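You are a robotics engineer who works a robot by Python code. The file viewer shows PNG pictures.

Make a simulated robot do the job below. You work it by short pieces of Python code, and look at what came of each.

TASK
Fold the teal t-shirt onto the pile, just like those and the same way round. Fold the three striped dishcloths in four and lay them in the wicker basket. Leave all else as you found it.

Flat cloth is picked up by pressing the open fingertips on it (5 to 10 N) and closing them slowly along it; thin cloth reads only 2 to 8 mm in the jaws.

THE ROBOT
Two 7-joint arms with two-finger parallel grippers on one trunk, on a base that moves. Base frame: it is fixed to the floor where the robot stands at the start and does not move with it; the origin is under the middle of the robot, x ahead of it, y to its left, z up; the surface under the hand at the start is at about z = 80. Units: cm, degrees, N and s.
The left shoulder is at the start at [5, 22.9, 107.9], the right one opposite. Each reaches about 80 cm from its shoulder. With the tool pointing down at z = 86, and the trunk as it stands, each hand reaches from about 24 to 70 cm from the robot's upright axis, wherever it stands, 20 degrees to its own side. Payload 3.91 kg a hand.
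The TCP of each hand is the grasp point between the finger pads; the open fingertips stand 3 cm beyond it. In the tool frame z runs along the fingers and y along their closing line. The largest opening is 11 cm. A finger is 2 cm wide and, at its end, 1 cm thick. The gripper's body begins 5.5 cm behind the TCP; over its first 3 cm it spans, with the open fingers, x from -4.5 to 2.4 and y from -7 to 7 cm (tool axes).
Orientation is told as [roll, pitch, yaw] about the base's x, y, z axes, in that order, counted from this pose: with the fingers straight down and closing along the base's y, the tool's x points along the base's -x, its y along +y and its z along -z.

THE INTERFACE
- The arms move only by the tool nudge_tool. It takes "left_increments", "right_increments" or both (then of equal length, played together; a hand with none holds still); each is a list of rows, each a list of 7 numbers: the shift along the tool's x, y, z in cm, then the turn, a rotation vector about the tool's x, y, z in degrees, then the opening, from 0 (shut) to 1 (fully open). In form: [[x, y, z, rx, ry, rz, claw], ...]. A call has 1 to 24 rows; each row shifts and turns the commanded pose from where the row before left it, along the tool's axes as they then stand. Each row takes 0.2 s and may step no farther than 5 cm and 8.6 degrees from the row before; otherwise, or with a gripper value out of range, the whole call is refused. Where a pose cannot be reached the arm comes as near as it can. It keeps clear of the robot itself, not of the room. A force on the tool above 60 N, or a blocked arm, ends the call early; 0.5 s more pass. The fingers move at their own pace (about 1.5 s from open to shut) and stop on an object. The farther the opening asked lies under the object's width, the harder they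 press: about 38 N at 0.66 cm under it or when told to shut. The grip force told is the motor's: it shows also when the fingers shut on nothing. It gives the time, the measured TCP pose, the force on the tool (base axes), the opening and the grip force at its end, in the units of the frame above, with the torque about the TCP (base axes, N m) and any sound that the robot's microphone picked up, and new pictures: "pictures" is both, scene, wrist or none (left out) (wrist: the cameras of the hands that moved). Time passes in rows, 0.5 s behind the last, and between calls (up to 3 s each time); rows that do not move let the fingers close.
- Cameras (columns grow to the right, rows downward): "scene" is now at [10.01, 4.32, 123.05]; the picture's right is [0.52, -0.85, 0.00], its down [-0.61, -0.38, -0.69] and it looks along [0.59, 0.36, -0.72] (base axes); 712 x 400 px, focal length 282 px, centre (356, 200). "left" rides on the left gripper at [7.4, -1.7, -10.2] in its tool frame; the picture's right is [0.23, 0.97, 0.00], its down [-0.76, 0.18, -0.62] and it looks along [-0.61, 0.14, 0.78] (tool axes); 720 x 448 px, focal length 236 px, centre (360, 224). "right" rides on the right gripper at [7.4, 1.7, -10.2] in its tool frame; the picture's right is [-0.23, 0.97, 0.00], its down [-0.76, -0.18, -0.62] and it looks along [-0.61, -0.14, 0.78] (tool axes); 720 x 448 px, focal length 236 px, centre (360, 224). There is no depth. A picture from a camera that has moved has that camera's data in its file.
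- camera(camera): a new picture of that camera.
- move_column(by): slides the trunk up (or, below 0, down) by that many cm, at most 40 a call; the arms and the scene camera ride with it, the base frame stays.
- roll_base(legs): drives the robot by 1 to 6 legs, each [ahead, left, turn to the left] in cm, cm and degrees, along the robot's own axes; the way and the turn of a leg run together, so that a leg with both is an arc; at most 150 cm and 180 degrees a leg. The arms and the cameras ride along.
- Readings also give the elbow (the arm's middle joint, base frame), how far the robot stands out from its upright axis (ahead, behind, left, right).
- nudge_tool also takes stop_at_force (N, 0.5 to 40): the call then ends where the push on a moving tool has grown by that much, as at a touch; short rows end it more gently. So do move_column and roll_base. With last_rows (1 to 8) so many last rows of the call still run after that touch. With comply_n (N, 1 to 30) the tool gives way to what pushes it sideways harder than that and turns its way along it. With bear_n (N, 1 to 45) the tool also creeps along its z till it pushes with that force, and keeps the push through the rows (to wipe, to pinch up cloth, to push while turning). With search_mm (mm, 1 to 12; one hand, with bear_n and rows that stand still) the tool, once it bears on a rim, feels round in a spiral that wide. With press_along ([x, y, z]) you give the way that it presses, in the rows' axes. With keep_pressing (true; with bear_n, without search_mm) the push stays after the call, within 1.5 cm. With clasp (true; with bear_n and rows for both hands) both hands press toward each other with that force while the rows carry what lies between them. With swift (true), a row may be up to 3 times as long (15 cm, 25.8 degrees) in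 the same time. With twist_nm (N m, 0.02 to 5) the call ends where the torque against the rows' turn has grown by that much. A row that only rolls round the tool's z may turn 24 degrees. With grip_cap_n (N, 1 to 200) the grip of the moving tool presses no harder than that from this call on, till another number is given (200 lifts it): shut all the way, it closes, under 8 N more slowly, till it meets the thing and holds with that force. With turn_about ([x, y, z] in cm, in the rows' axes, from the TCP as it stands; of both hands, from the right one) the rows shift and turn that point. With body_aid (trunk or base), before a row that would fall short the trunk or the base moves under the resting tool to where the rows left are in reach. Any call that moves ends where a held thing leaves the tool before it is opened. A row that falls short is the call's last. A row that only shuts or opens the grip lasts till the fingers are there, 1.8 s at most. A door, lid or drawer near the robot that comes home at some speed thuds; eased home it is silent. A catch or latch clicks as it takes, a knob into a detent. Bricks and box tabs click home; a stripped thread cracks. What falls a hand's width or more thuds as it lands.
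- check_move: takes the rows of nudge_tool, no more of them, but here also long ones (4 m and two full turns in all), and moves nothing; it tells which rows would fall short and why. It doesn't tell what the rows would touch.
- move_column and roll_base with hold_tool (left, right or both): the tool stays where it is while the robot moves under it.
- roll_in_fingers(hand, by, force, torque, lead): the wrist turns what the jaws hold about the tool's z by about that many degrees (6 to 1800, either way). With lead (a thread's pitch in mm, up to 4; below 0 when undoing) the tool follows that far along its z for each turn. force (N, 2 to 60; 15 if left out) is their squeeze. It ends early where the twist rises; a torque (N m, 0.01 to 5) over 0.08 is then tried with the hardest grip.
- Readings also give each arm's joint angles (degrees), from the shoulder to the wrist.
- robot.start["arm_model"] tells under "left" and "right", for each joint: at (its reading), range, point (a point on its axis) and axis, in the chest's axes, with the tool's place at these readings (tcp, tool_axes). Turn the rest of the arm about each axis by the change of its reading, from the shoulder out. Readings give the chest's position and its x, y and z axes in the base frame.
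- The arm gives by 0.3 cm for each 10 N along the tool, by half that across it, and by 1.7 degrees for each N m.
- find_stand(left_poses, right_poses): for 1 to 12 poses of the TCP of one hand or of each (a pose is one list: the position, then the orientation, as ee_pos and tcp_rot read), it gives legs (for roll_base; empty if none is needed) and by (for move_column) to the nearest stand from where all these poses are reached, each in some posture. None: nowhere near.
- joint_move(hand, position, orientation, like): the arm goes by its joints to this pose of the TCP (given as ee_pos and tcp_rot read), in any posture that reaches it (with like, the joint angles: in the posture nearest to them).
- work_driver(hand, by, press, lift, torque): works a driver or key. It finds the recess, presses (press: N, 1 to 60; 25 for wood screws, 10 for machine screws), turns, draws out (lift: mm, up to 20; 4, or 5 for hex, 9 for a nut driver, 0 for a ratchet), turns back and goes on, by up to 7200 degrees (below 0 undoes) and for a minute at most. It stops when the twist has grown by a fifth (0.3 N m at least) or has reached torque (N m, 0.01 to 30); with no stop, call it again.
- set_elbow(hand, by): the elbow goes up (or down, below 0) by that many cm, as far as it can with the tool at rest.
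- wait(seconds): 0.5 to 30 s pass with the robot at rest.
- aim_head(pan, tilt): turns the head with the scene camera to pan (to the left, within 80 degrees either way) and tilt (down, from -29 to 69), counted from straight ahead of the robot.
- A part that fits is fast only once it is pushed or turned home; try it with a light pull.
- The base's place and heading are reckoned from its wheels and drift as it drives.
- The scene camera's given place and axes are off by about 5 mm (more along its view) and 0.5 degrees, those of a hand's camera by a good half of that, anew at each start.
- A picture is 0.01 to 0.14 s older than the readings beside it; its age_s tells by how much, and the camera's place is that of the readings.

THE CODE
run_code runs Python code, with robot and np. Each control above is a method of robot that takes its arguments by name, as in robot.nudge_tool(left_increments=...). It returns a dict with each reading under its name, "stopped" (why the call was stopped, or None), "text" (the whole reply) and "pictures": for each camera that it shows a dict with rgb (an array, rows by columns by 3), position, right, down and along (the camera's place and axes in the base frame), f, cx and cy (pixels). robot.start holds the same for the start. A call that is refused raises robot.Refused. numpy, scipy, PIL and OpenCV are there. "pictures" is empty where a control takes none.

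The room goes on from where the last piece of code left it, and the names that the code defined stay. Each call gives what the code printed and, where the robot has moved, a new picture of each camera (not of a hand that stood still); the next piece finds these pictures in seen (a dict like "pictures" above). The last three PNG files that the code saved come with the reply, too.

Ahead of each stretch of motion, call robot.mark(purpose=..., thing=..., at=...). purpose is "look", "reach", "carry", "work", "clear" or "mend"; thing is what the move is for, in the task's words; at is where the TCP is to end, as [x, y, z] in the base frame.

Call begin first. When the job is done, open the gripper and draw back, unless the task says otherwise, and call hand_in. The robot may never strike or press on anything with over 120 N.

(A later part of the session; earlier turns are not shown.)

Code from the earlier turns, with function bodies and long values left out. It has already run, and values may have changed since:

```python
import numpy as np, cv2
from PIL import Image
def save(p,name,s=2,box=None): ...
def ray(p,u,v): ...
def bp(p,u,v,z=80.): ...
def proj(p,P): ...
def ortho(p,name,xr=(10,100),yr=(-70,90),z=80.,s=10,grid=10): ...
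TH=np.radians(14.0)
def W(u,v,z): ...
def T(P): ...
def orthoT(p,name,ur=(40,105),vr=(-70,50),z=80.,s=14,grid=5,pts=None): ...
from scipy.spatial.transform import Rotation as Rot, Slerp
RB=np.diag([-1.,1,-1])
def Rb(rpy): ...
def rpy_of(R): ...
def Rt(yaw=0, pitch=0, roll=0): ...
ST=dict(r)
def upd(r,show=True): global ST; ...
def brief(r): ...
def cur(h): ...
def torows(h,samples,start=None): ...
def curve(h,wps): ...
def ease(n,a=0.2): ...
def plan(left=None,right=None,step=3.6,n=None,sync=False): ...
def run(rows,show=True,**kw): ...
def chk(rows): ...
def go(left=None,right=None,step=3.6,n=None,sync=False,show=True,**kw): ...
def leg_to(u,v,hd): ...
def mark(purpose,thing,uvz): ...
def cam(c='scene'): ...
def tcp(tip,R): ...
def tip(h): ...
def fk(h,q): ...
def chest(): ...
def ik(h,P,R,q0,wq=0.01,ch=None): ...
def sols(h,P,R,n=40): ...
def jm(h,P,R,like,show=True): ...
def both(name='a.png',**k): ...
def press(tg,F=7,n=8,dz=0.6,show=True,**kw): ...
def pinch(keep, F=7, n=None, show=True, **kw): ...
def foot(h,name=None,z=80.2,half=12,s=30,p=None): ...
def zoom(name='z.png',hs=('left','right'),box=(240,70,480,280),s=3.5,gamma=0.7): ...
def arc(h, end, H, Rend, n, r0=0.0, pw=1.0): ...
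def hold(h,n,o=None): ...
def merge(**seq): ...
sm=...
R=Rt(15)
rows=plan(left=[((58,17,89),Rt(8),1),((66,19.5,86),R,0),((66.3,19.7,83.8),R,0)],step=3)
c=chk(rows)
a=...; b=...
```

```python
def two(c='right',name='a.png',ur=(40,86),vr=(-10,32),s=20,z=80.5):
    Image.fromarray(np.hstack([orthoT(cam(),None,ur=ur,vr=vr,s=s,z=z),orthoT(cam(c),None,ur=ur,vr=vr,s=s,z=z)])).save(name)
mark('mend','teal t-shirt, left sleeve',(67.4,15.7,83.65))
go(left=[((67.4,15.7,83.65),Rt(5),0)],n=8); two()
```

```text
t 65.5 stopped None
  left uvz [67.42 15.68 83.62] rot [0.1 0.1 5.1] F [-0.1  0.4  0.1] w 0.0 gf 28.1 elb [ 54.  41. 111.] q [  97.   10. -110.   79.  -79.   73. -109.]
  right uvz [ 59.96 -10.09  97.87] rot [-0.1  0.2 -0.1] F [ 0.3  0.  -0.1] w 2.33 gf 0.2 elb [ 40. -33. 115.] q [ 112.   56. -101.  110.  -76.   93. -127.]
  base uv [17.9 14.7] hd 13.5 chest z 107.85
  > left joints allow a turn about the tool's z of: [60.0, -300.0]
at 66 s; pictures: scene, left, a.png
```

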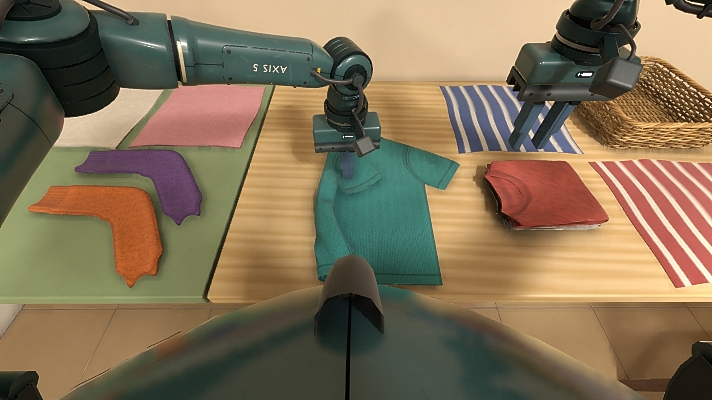

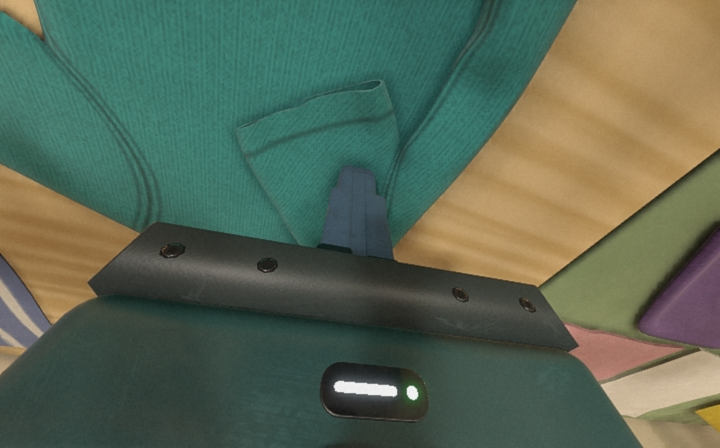

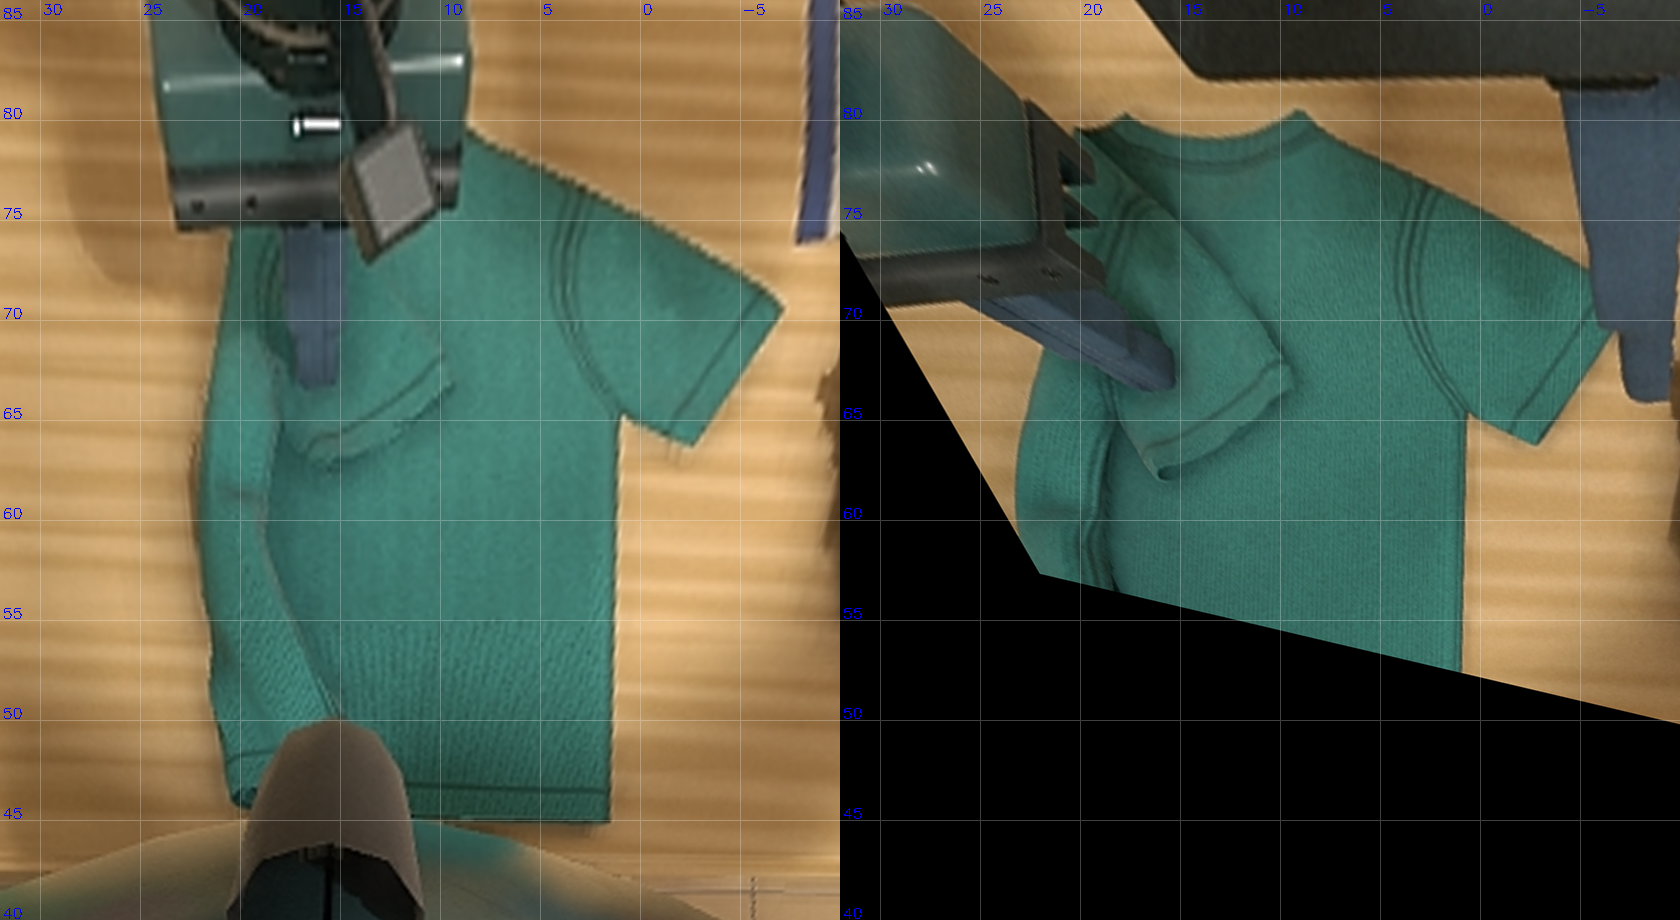

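```python
R=Rt(-48)
rows=plan(left=[((67,15.3,86),Rt(-5),1),((65.2,12.6,86.5),Rt(-38),3),((64.9,12.3,85.2),R,3)],step=3)
c=chk(rows)
if 'every row' in c['text']:
    mark('mend','teal t-shirt, left cuff',(64.9,12.3,85.2))
    run(rows); foot('left','a.png',half=10,s=45,z=80.6)
```

```text
rows 13 | every row is in reach
t 68.7 stopped None
  left uvz [64.9  12.29 85.22] rot [  0.1   0.2 -48.1] F [0.2 0.5 0.2] w 2.96 gf 0.1 elb [ 54.  39. 111.] q [  97.    7. -106.   81.  -81.   76. -156.]
  right uvz [ 59.96 -10.08  97.87] rot [-0.1  0.2 -0.1] F [ 0.1 -0.1  0.1] w 2.33 gf 0.1 elb [ 40. -33. 115.] q [ 112.   56. -101.  110.  -76.   93. -127.]
  base uv [17.9 14.7] hd 13.5 chest z 107.88
  > left joints allow a turn about the tool's z of: [10.0, -350.0]
at 69 s; pictures: scene, left, a.png
```

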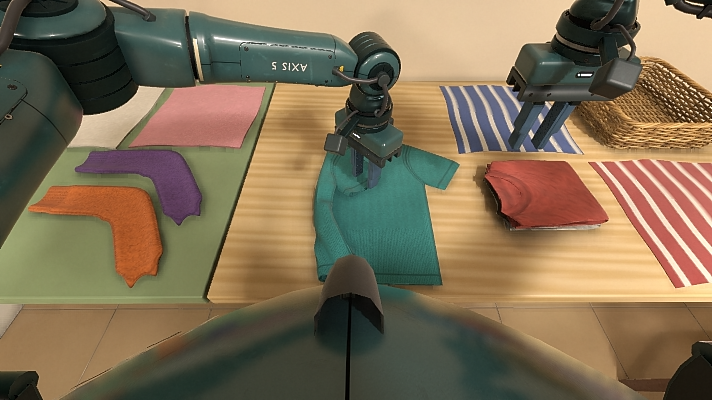

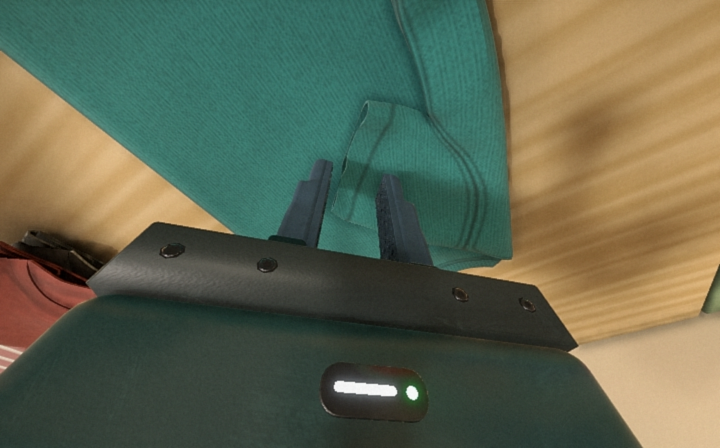

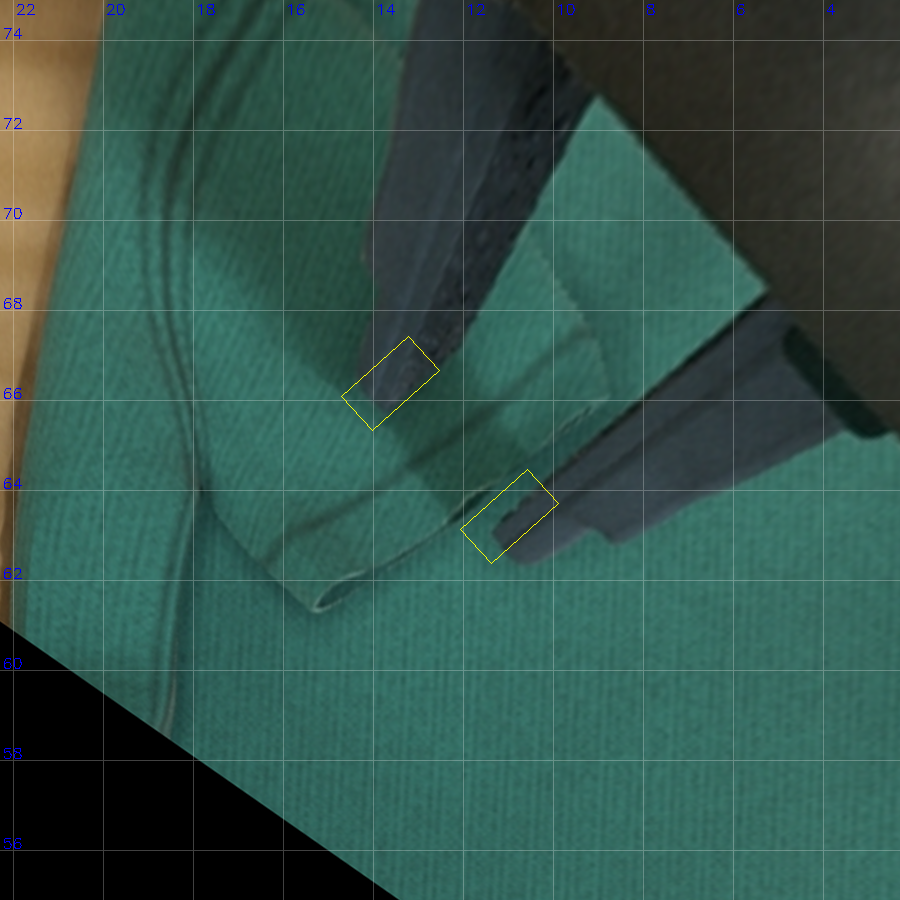

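```python
mark('mend','teal t-shirt, left cuff',(65.8,13.1,83.5))
press({'left':None},F=3.5,n=7,dz=1.0,show=True)
r=pinch({'left':(0.743,0.669)},F=3.5)
zoom(hs=('left',),box=(240,70,520,260),s=5)
```

```text
t 70.2 stopped None
  left uvz [64.9  12.34 83.39] rot [  0.1   0.1 -48. ] F [-0.4 -0.9  2.9] w 2.96 gf 0.0 elb [ 54.  39. 110.] q [  95.    7. -107.   81.  -82.   75. -156.]
  right uvz [ 59.94 -10.08  97.88] rot [-0.1  0.2 -0.1] F [0.3 0.  0.1] w 2.33 gf 0.1 elb [ 40. -33. 115.] q [ 112.   56. -101.  110.  -76.   93. -127.]
  base uv [17.9 14.7] hd 13.5 chest z 107.89
  > left joints allow a turn about the tool's z of: [10.0, -340.0]
t 72.6 stopped None
  left uvz [65.85 13.14 83.4 ] rot [  0.    0.1 -48.2] F [-0.3 -0.   3.8] w 0.3 gf 37.6 elb [ 54.  40. 110.] q [  95.    8. -107.   79.  -82.   75. -158.]
  right uvz [ 59.93 -10.08  97.89] rot [-0.1  0.2 -0.1] F [ 0.2 -0.1  0.2] w 2.33 gf 0.1 elb [ 40. -33. 115.] q [ 112.   56. -101.  110.  -76.   93. -127.]
  base uv [17.9 14.7] hd 13.5 chest z 107.88
  > left joints allow a turn about the tool's z of: [10.0, -350.0]
at 73 s; pictures: scene, left, z.png
```

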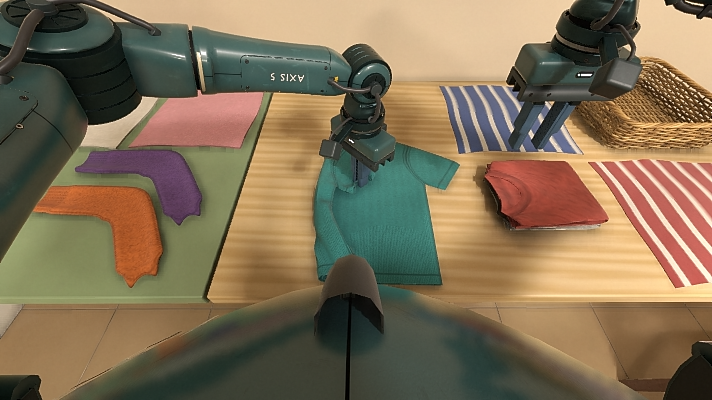

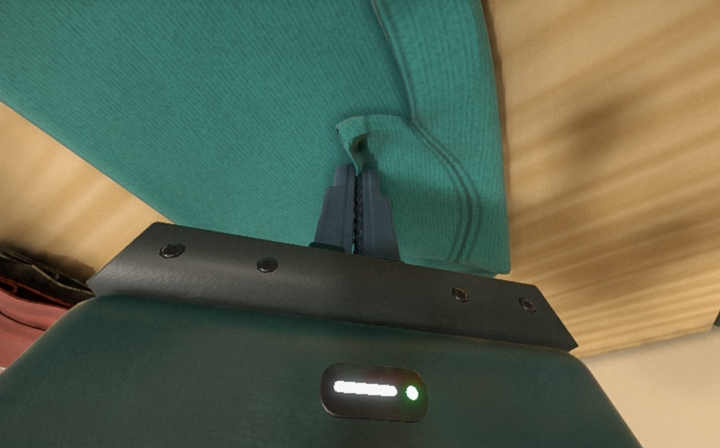

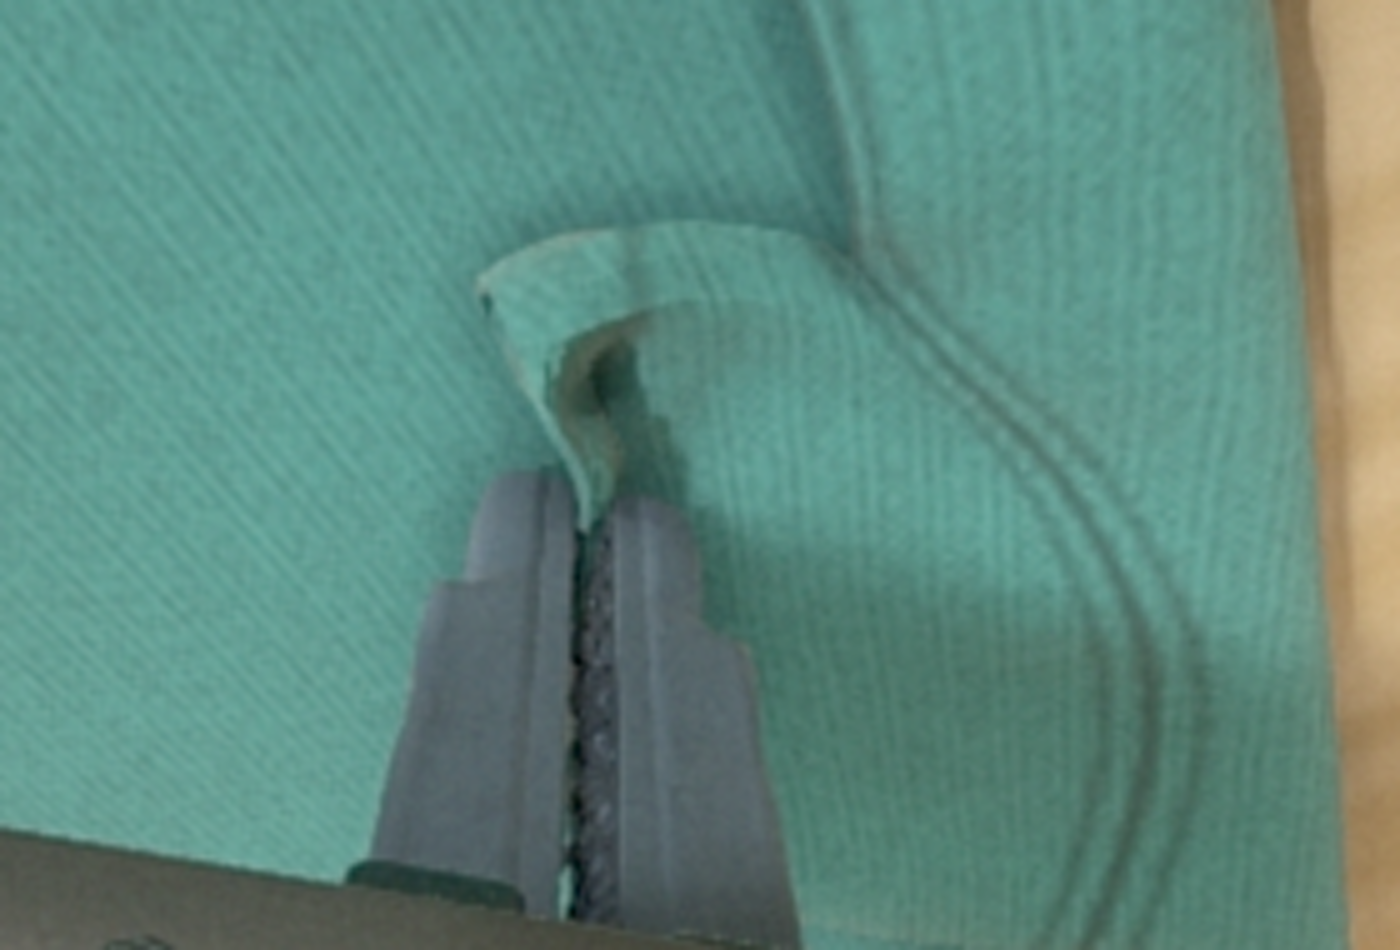

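```python
mark('mend','teal t-shirt, left sleeve',(68.5,10.6,84.2))
go(left=[((66.1,13.0,85.3),Rt(-45),0),((67.9,11.2,85.4),Rt(-30),0),((68.6,10.6,84.3),Rt(-25),0)],n=9); two()
```

```text
t 74.9 stopped None
  left uvz [68.56 10.64 84.16] rot [ -0.1  -0.1 -25. ] F [-0.   0.6 -0.3] w 0.3 gf 38.4 elb [ 54.  36. 110.] q [  94.    1. -106.   67.  -80.   77. -140.]
  right uvz [ 59.95 -10.07  97.87] rot [-0.1  0.2 -0.1] F [ 0.3 -0.2 -0.2] w 2.33 gf 0.0 elb [ 40. -33. 115.] q [ 112.   56. -101.  110.  -76.   93. -127.]
  base uv [17.9 14.7] hd 13.5 chest z 107.88
  > left joints allow a turn about the tool's z of: [30.0, -330.0]
at 75 s; pictures: scene, left, a.png
```

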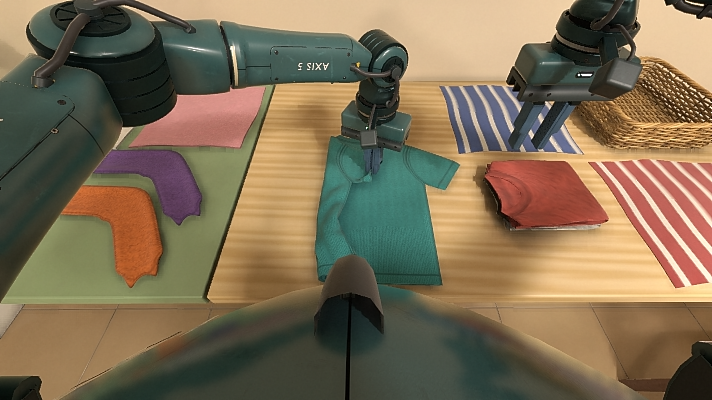

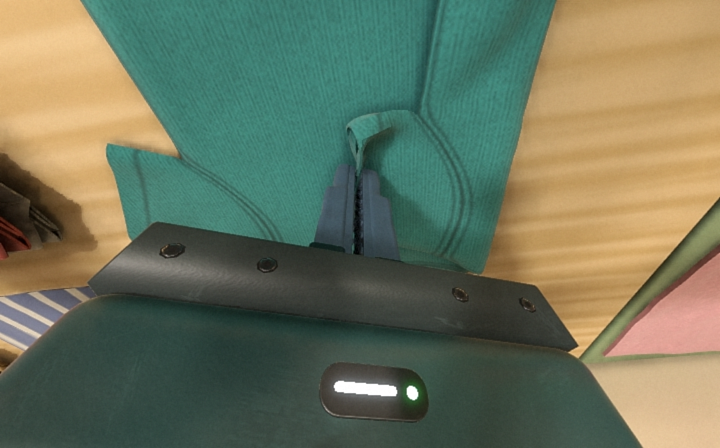

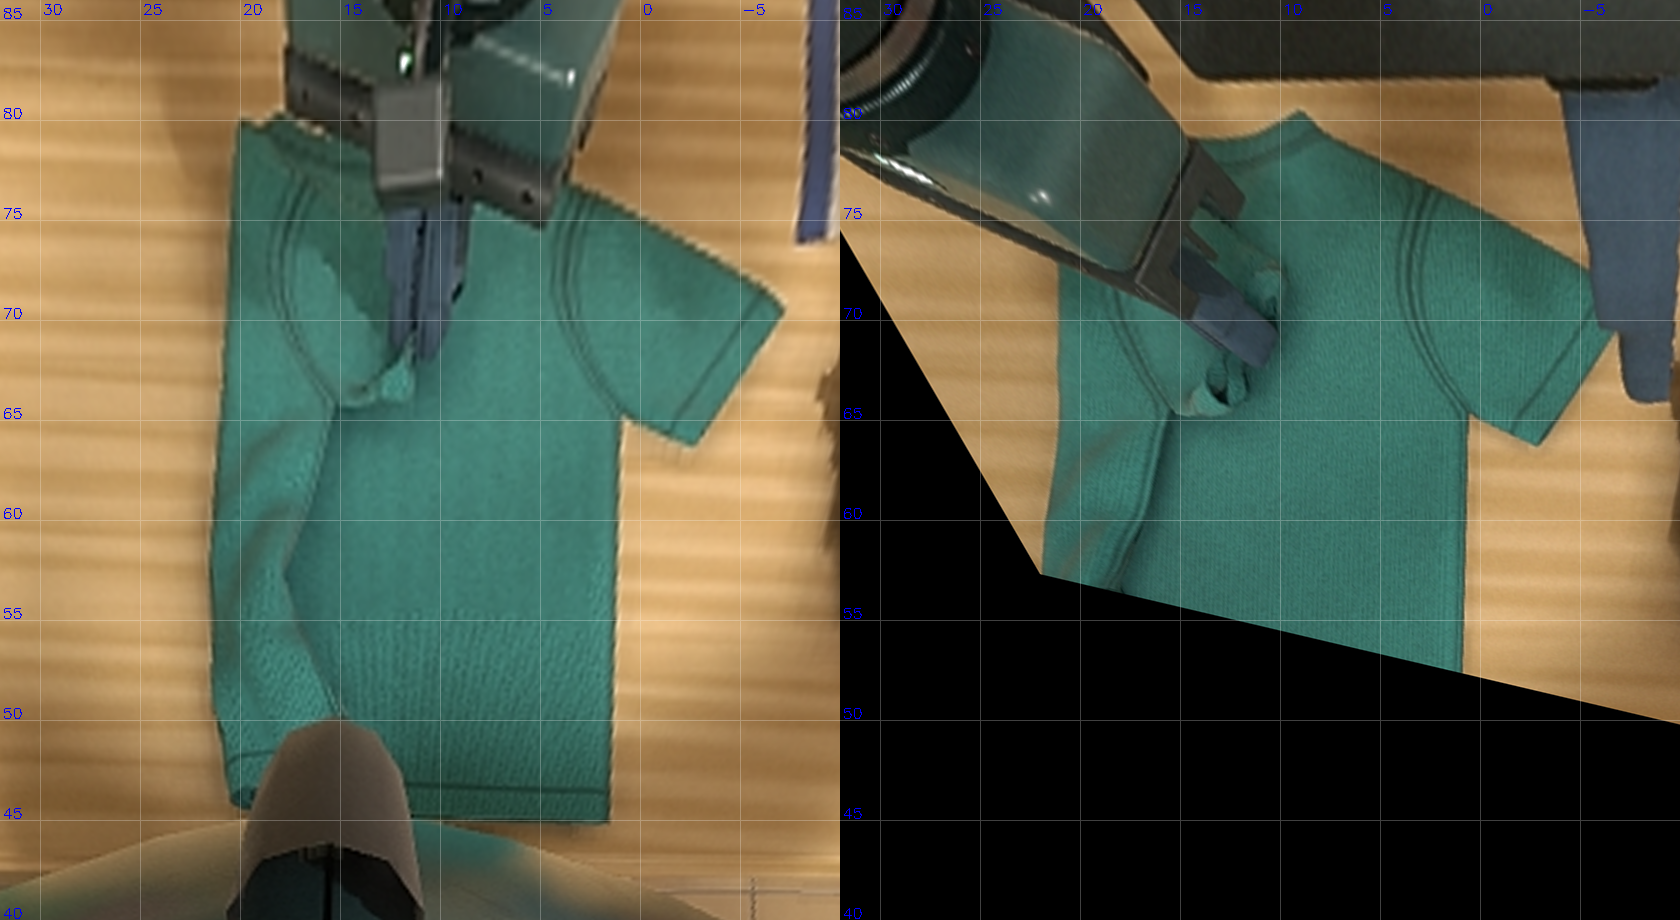

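```python
def release(h,d,z,wopen=3.0,L=4.0,up=4.0,R=None,nopen=3,nst=5):
    # open with the trailing finger still, stroke along d at tip height z, then rise; returns samples
    p,R0=cur(h); R=R0 if R is None else R; t=tip(h); d=np.array([d[0],d[1],0.]); d/=np.linalg.norm(d); w0=ST[h+'_gripper_width']; sm=[]
    for i in range(1,nopen+1):
        w=w0+(wopen-w0)*i/nopen; q=t+d*(w-w0)/2; q[2]=t[2]+(z-t[2])*i/nopen; sm.append((W(*q)-3*R[:,2],R,w/11))
    for i in range(1,nst+1):
        s=q+d*L*i/nst; sm.append((W(*s)-3*R[:,2],R,wopen/11))
    for a,b in((0.7,0.2),(1.1,0.6),(1.2,1.0)):
        sm.append((W(*(s+d*a+np.array([0,0,up*b])))-3*R[:,2],R,wopen/11))
    return torows(h,sm)
mark('clear','teal t-shirt, left cuff',(66.2,5.4,88))
run({'left':release('left',(-0.42,-0.9),81.05,L=3.2,nst=4)}); two(); zoom(hs=('left',),box=(240,40,560,260),s=4)
```

```text
t 77.3 stopped None
  left uvz [66.14  5.4  88.08] rot [ -0.1  -0.1 -25. ] F [ 0.1  0.1 -0.4] w 2.96 gf 0.1 elb [ 54.  32. 111.] q [  97.   -6. -103.   65.  -77.   81. -136.]
  right uvz [ 59.95 -10.07  97.87] rot [-0.1  0.2 -0.1] F [ 0.   0.  -0.2] w 2.33 gf 0.0 elb [ 40. -33. 115.] q [ 112.   56. -101.  110.  -76.   93. -127.]
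  base uv [17.9 14.7] hd 13.5 chest z 107.88
  > left joints allow a turn about the tool's z of: [30.0, -320.0]
at 77 s; pictures: scene, left, a.png, z.png
```

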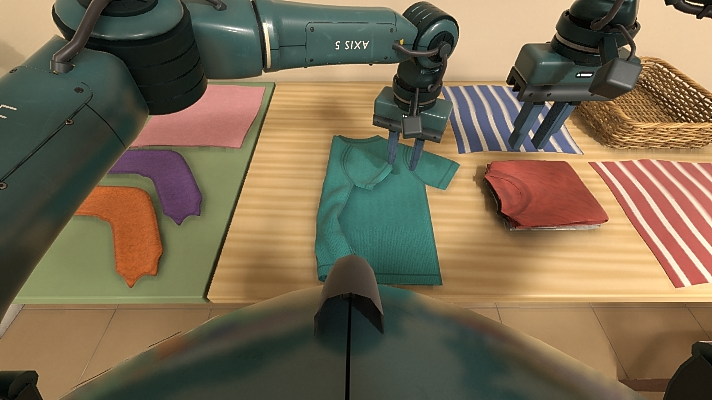

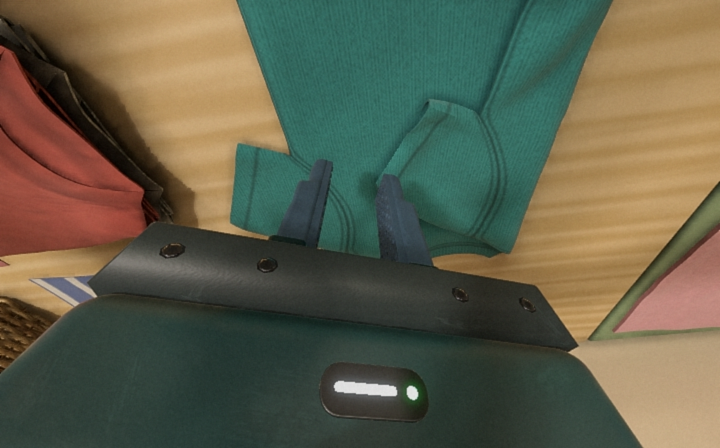

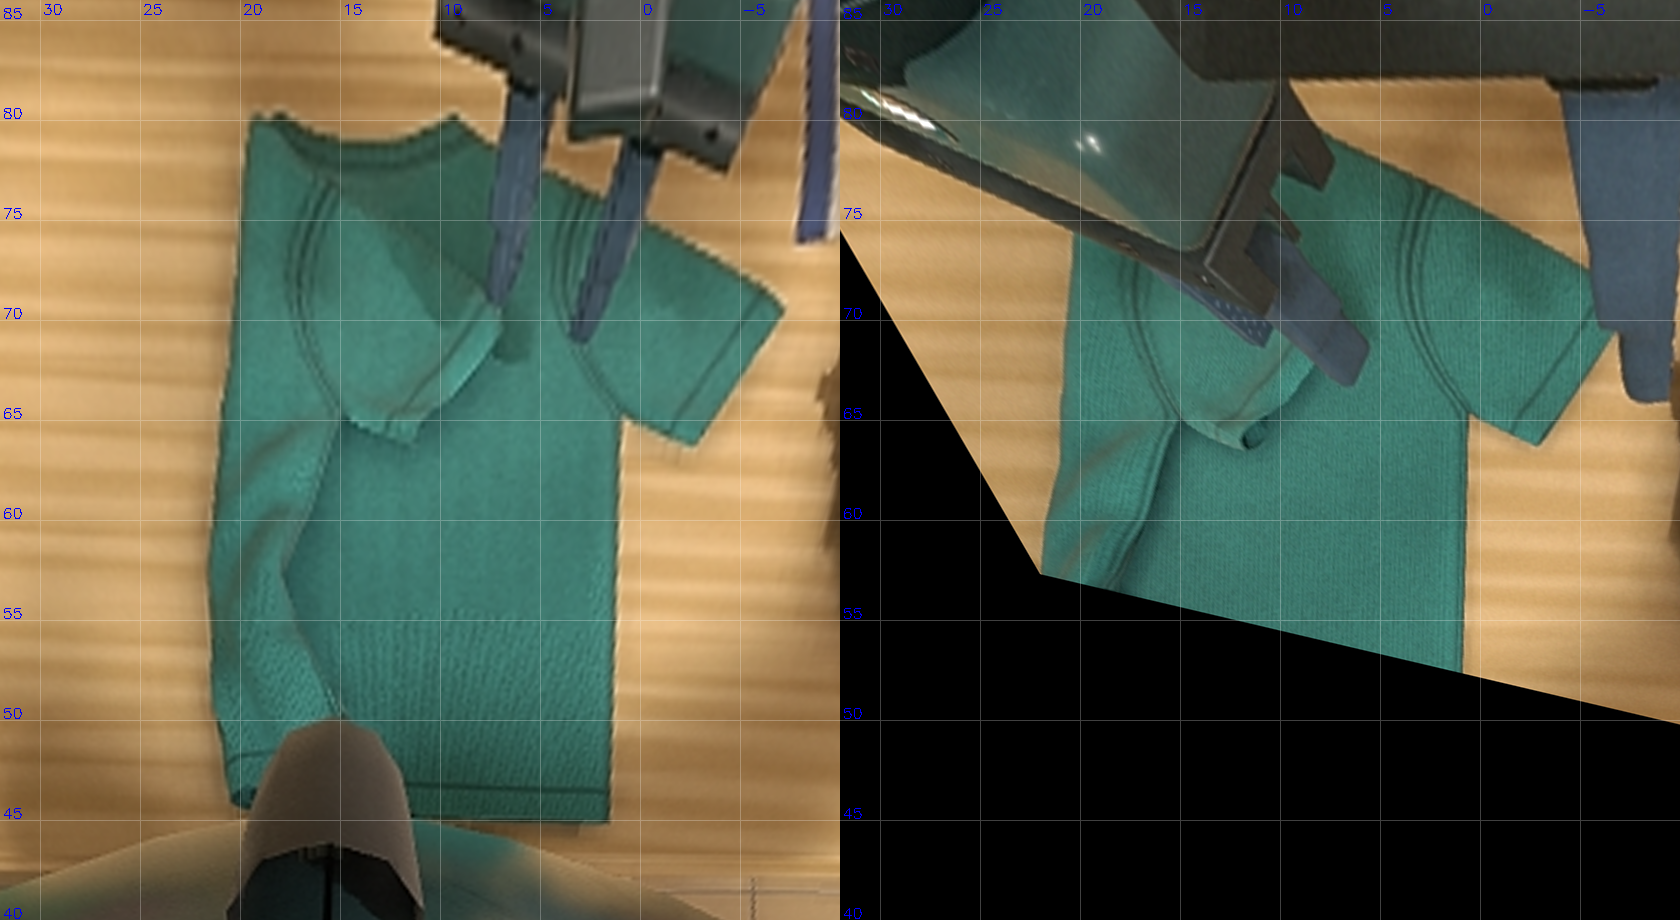

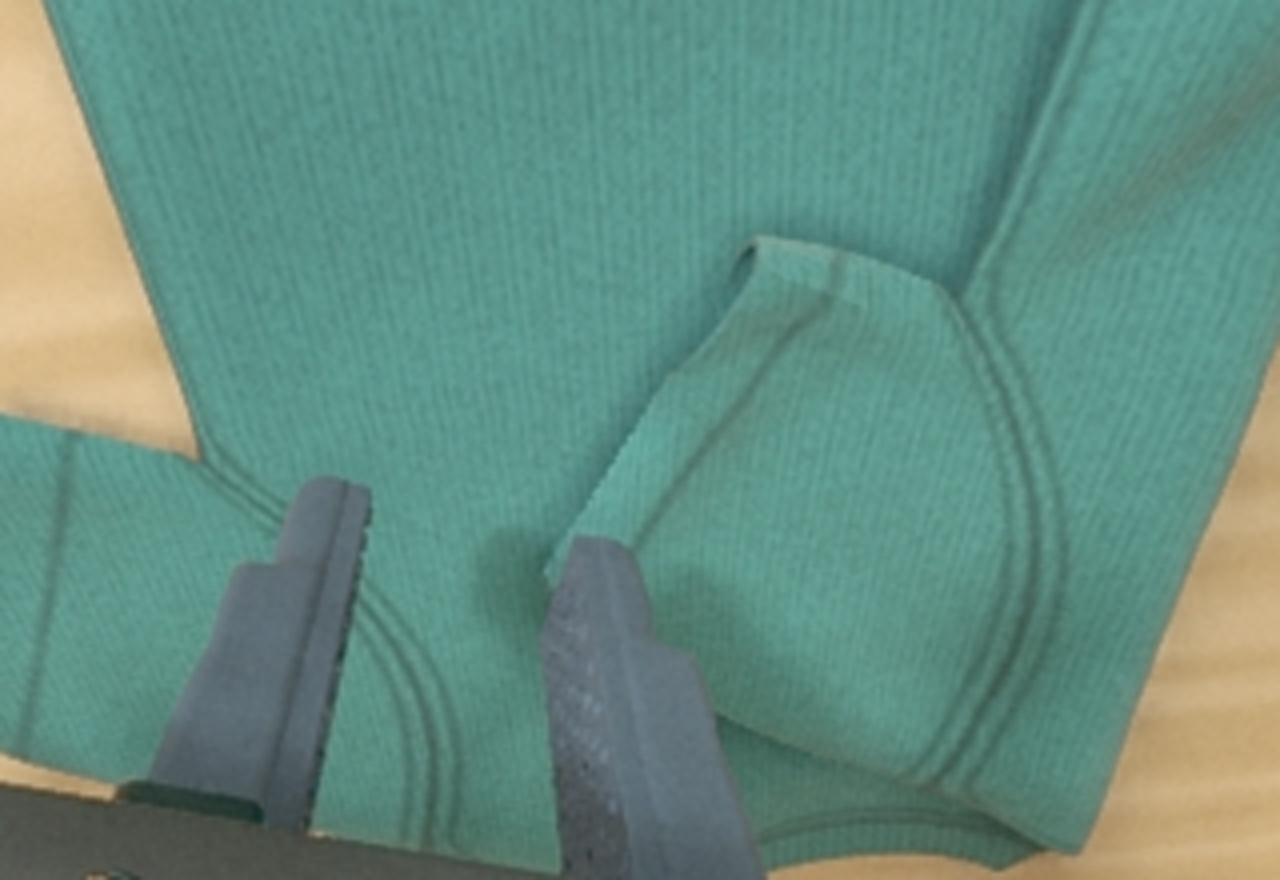

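```python
def Rl(yaw,roll=0,pitch=0): return (Rot.from_euler('z',np.degrees(TH)+yaw,degrees=True)*Rot.from_euler('y',pitch,degrees=True)*Rot.from_euler('x',roll,degrees=True)).as_matrix()@RB
lr=plan(left=[((54,5,90),Rl(-10,1),2.7),((46.3,2.2,87.5),Rl(-2,2),2.7),((46,2.0,84.6),Rl(-2,2),2.7)],step=3.2)['left']
rr=hold('right',4)+plan(right=[((67.5,-5.5,90),Rl(-28,2),2.8),((68.9,-4.9,84.6),Rl(-34,2),2.8)],step=3.0)['right']
rows=merge(left=lr,right=rr)
c=chk(rows)
if 'every row' in c['text']:
    mark('reach','teal t-shirt, right cuff and hem corner',(68.9,-4.9,84.6))
    run(rows); both(half=9,s=40)
```

```text
rows 13 | every row is in reach
t 80.4 stopped None
  left uvz [46.03  1.97 84.52] rot [ 2.2 -0.3 -1.7] F [ 0.2  0.3 -0.1] w 2.66 gf 0.0 elb [ 52.  29. 114.] q [ 103.  -13. -107.   98.  -79.   71.  -75.]
  right uvz [68.94 -4.79 84.57] rot [  2.1   0.2 -34.1] F [ 0.6 -0.2  0.2] w 2.63 gf 0.1 elb [ 48. -26. 110.] q [  96.   39. -107.   90.  -84.   75.  -97.]
  base uv [17.9 14.7] hd 13.5 chest z 107.8
  > left joints allow a turn about the tool's z of: [90.0, -200.0]
  > right joints allow a turn about the tool's z of: [270.0, -70.0]
at 80 s; pictures: scene, right, left, a.png
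```

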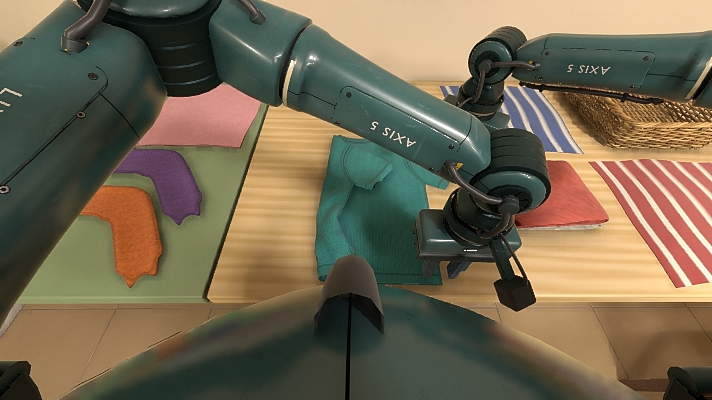

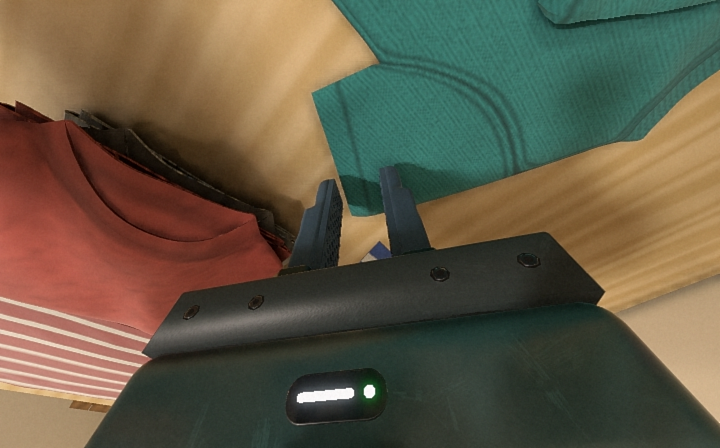

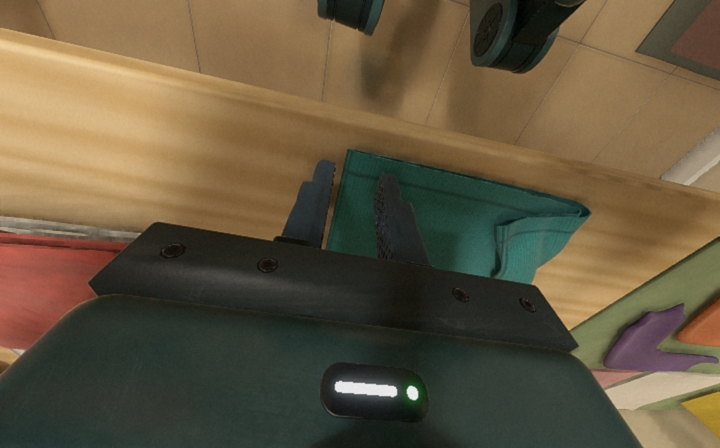

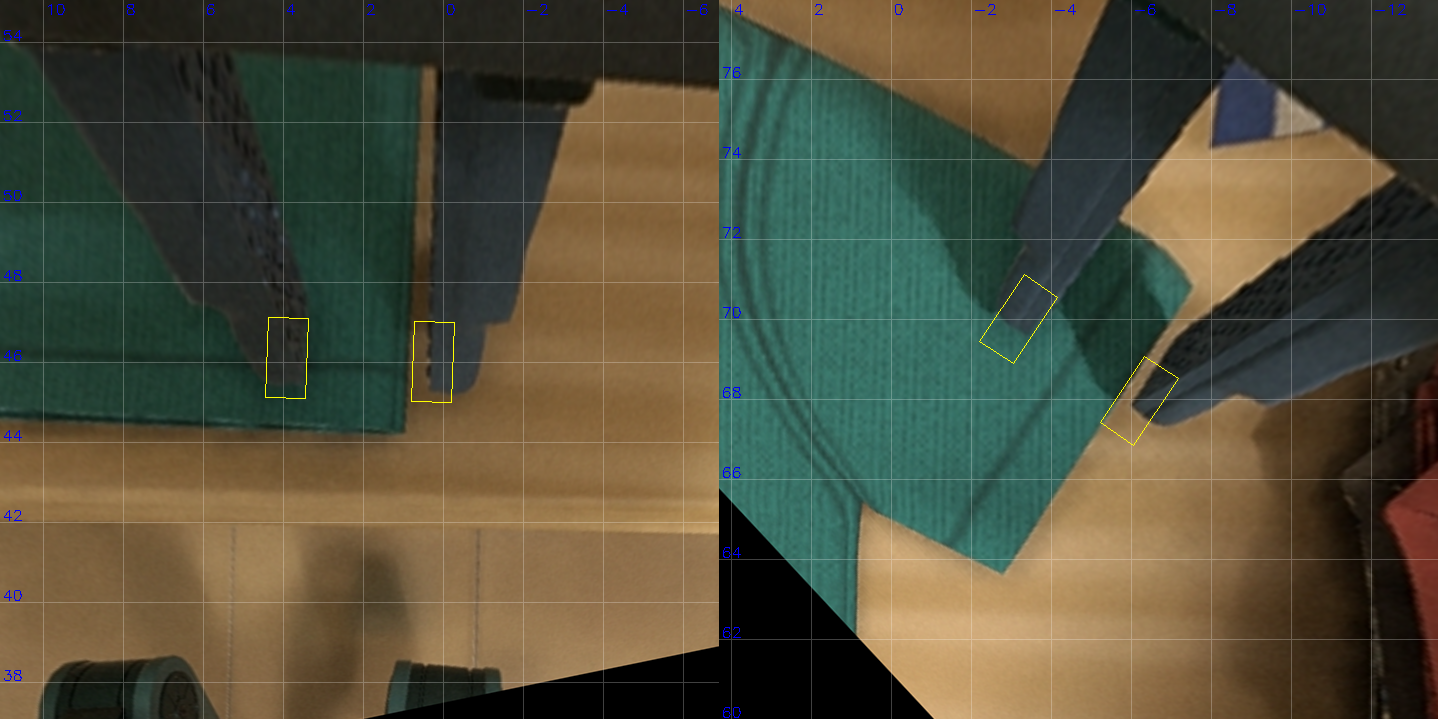

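```python
mark('work','teal t-shirt, pinch the right side',(69.4,-4.0,83.2))
press({'left':(46.1,2.0),'right':(68.8,-5.0)},F=6,n=6)
r=pinch({'left':(0.03,1),'right':(0.56,0.83)},F=6)
zoom()
```

```text
t 81.8 stopped None
  left uvz [46.09  2.03 83.05] rot [ 2.3 -0.3 -1.7] F [0.1 0.6 7.5] w 2.66 gf 0.6 elb [ 52.  28. 113.] q [ 102.  -14. -109.   97.  -80.   70.  -74.]
  right uvz [68.81 -5.01 83.26] rot [  2.4   0.  -34. ] F [-0.7 -1.4  6. ] w 2.63 gf 0.0 elb [ 48. -26. 109.] q [  95.   39. -108.   90.  -86.   73.  -97.]
  base uv [17.9 14.7] hd 13.5 chest z 107.81
  > left joints allow a turn about the tool's z of: [90.0, -210.0]
  > right joints allow a turn about the tool's z of: [270.0, -70.0]
t 88.5 stopped None
  left uvz [46.1   3.11 83.12] rot [ 2.1 -0.2 -1.7] F [0.2 0.7 5.5] w 0.26 gf 18.1 elb [ 53.  30. 113.] q [ 102.  -12. -109.  100.  -81.   70.  -74.]
  right uvz [69.44 -4.07 83.27] rot [  2.4   0.1 -34. ] F [-0.5 -1.1  5.8] w 0.3 gf 13.2 elb [ 48. -25. 109.] q [  95.   37. -107.   88.  -85.   74.  -97.]
  base uv [17.9 14.7] hd 13.5 chest z 107.79
  > left joints allow a turn about the tool's z of: [90.0, -230.0]
  > right joints allow a turn about the tool's z of: [270.0, -70.0]
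at 89 s; pictures: scene, right, left, z.png
```

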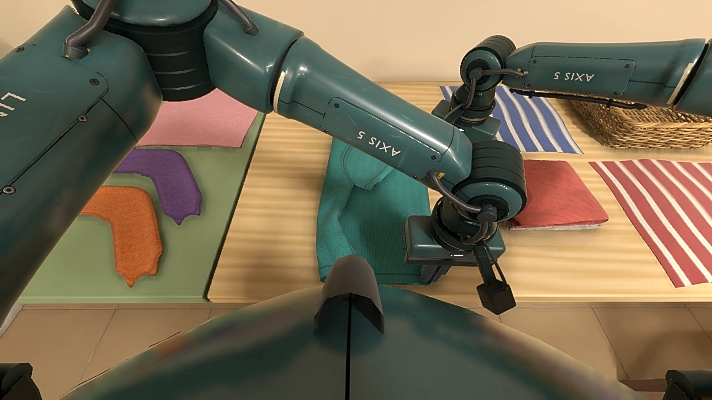

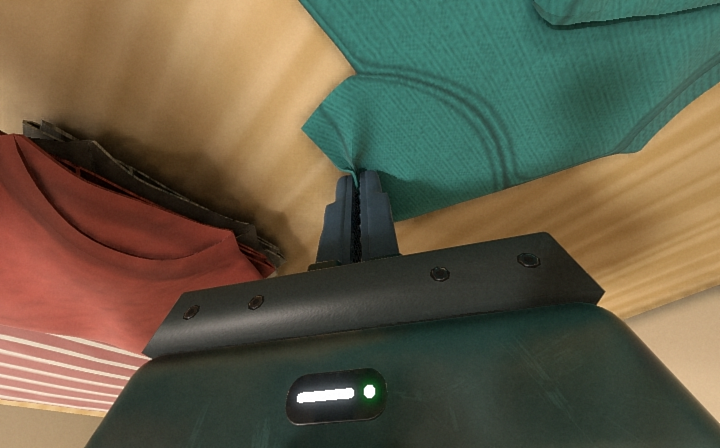

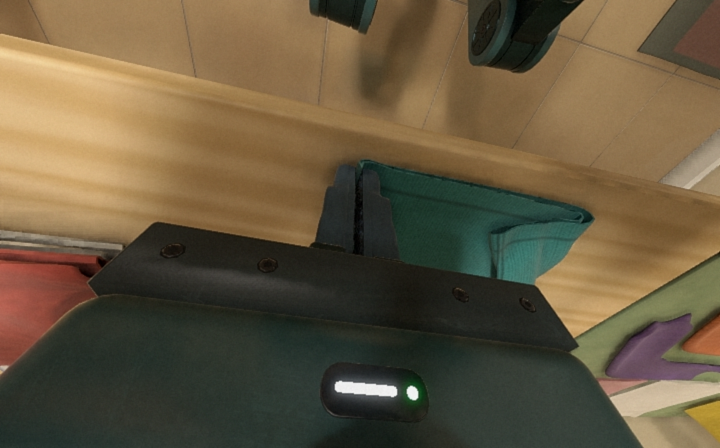

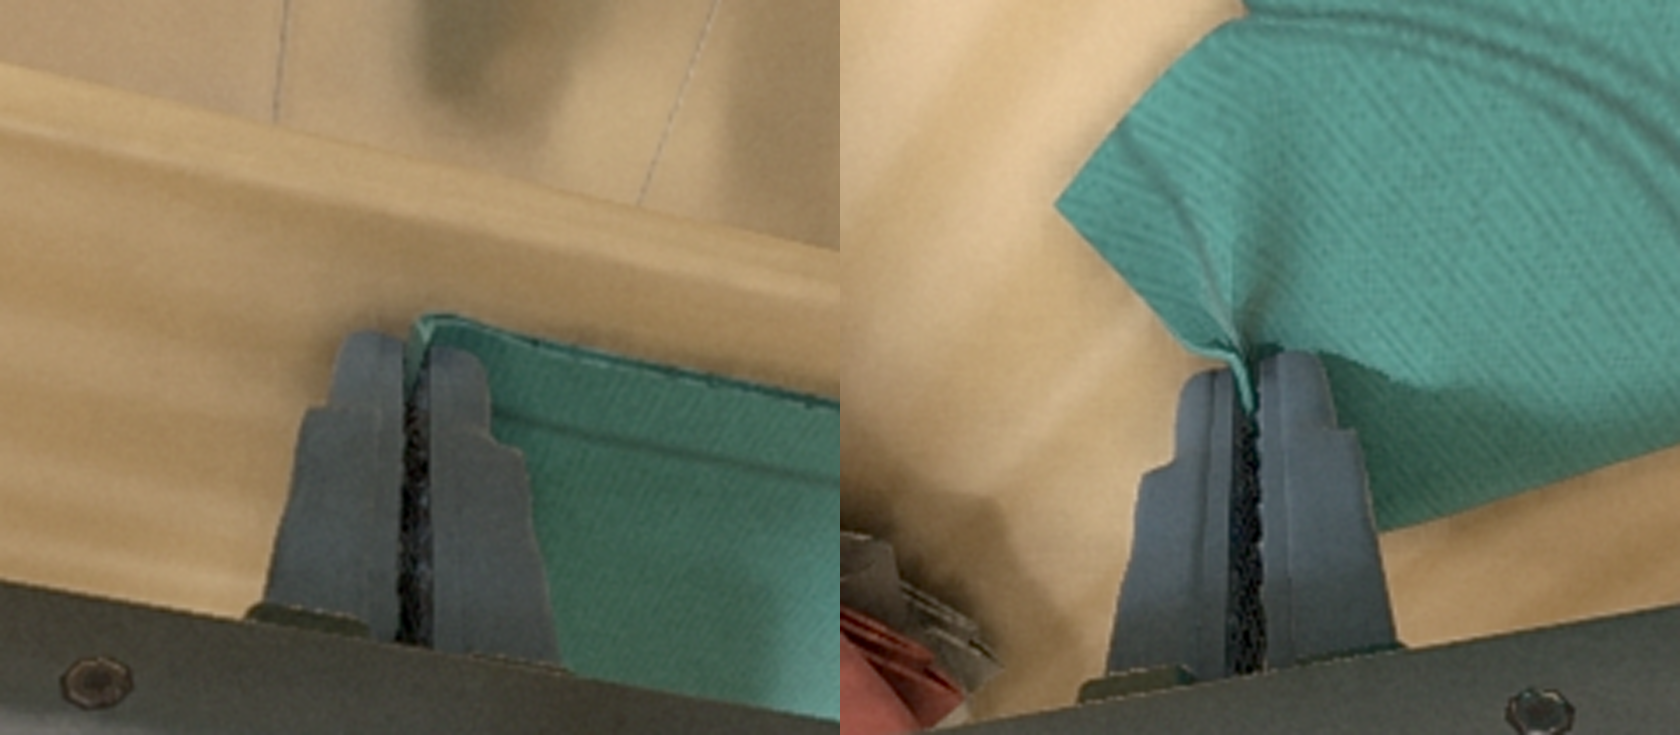

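```python
rows={'left':arc('left',(46.3,9.5,81.3),3.6,Rl(-2,-28),16,pw=0.95),'right':arc('right',(70.2,15.5,81.7),8.0,Rt(22,0,-15),16,pw=0.85)}
c=chk(rows)
if 'every row' in c['text']:
    mark('work','teal t-shirt, fold the right side in',(70.2,16.3,84.6))
    run(rows); zoom(); orthoT(cam(),'a.png',ur=(40,86),vr=(-10,32),s=20,z=80.5)
```

```text
rows 16 | every row is in reach
t 92.2 stopped None
  left uvz [46.35 11.01 83.77] rot [-28.    0.1  -2.2] F [ 0.  -0.2  1.7] w 0.26 gf 17.5 elb [ 53.  48. 110.] q [  96.   23. -111.  128. -106.   45.  -72.]
  right uvz [70.13 16.34 84.19] rot [-14.3   5.4  21.5] F [ 0.3 -0.3  0.7] w 0.26 gf 12.7 elb [ 54.  -3. 109.] q [  93.   -6. -108.   56.  -85.   90. -142.]
  base uv [17.9 14.7] hd 13.5 chest z 107.89
  > left joints allow a turn about the tool's z of: [180.0, -280.0]
  > right joints allow a turn about the tool's z of: [320.0, -30.0]
at 92 s; pictures: scene, right, left, z.png, a.png
```

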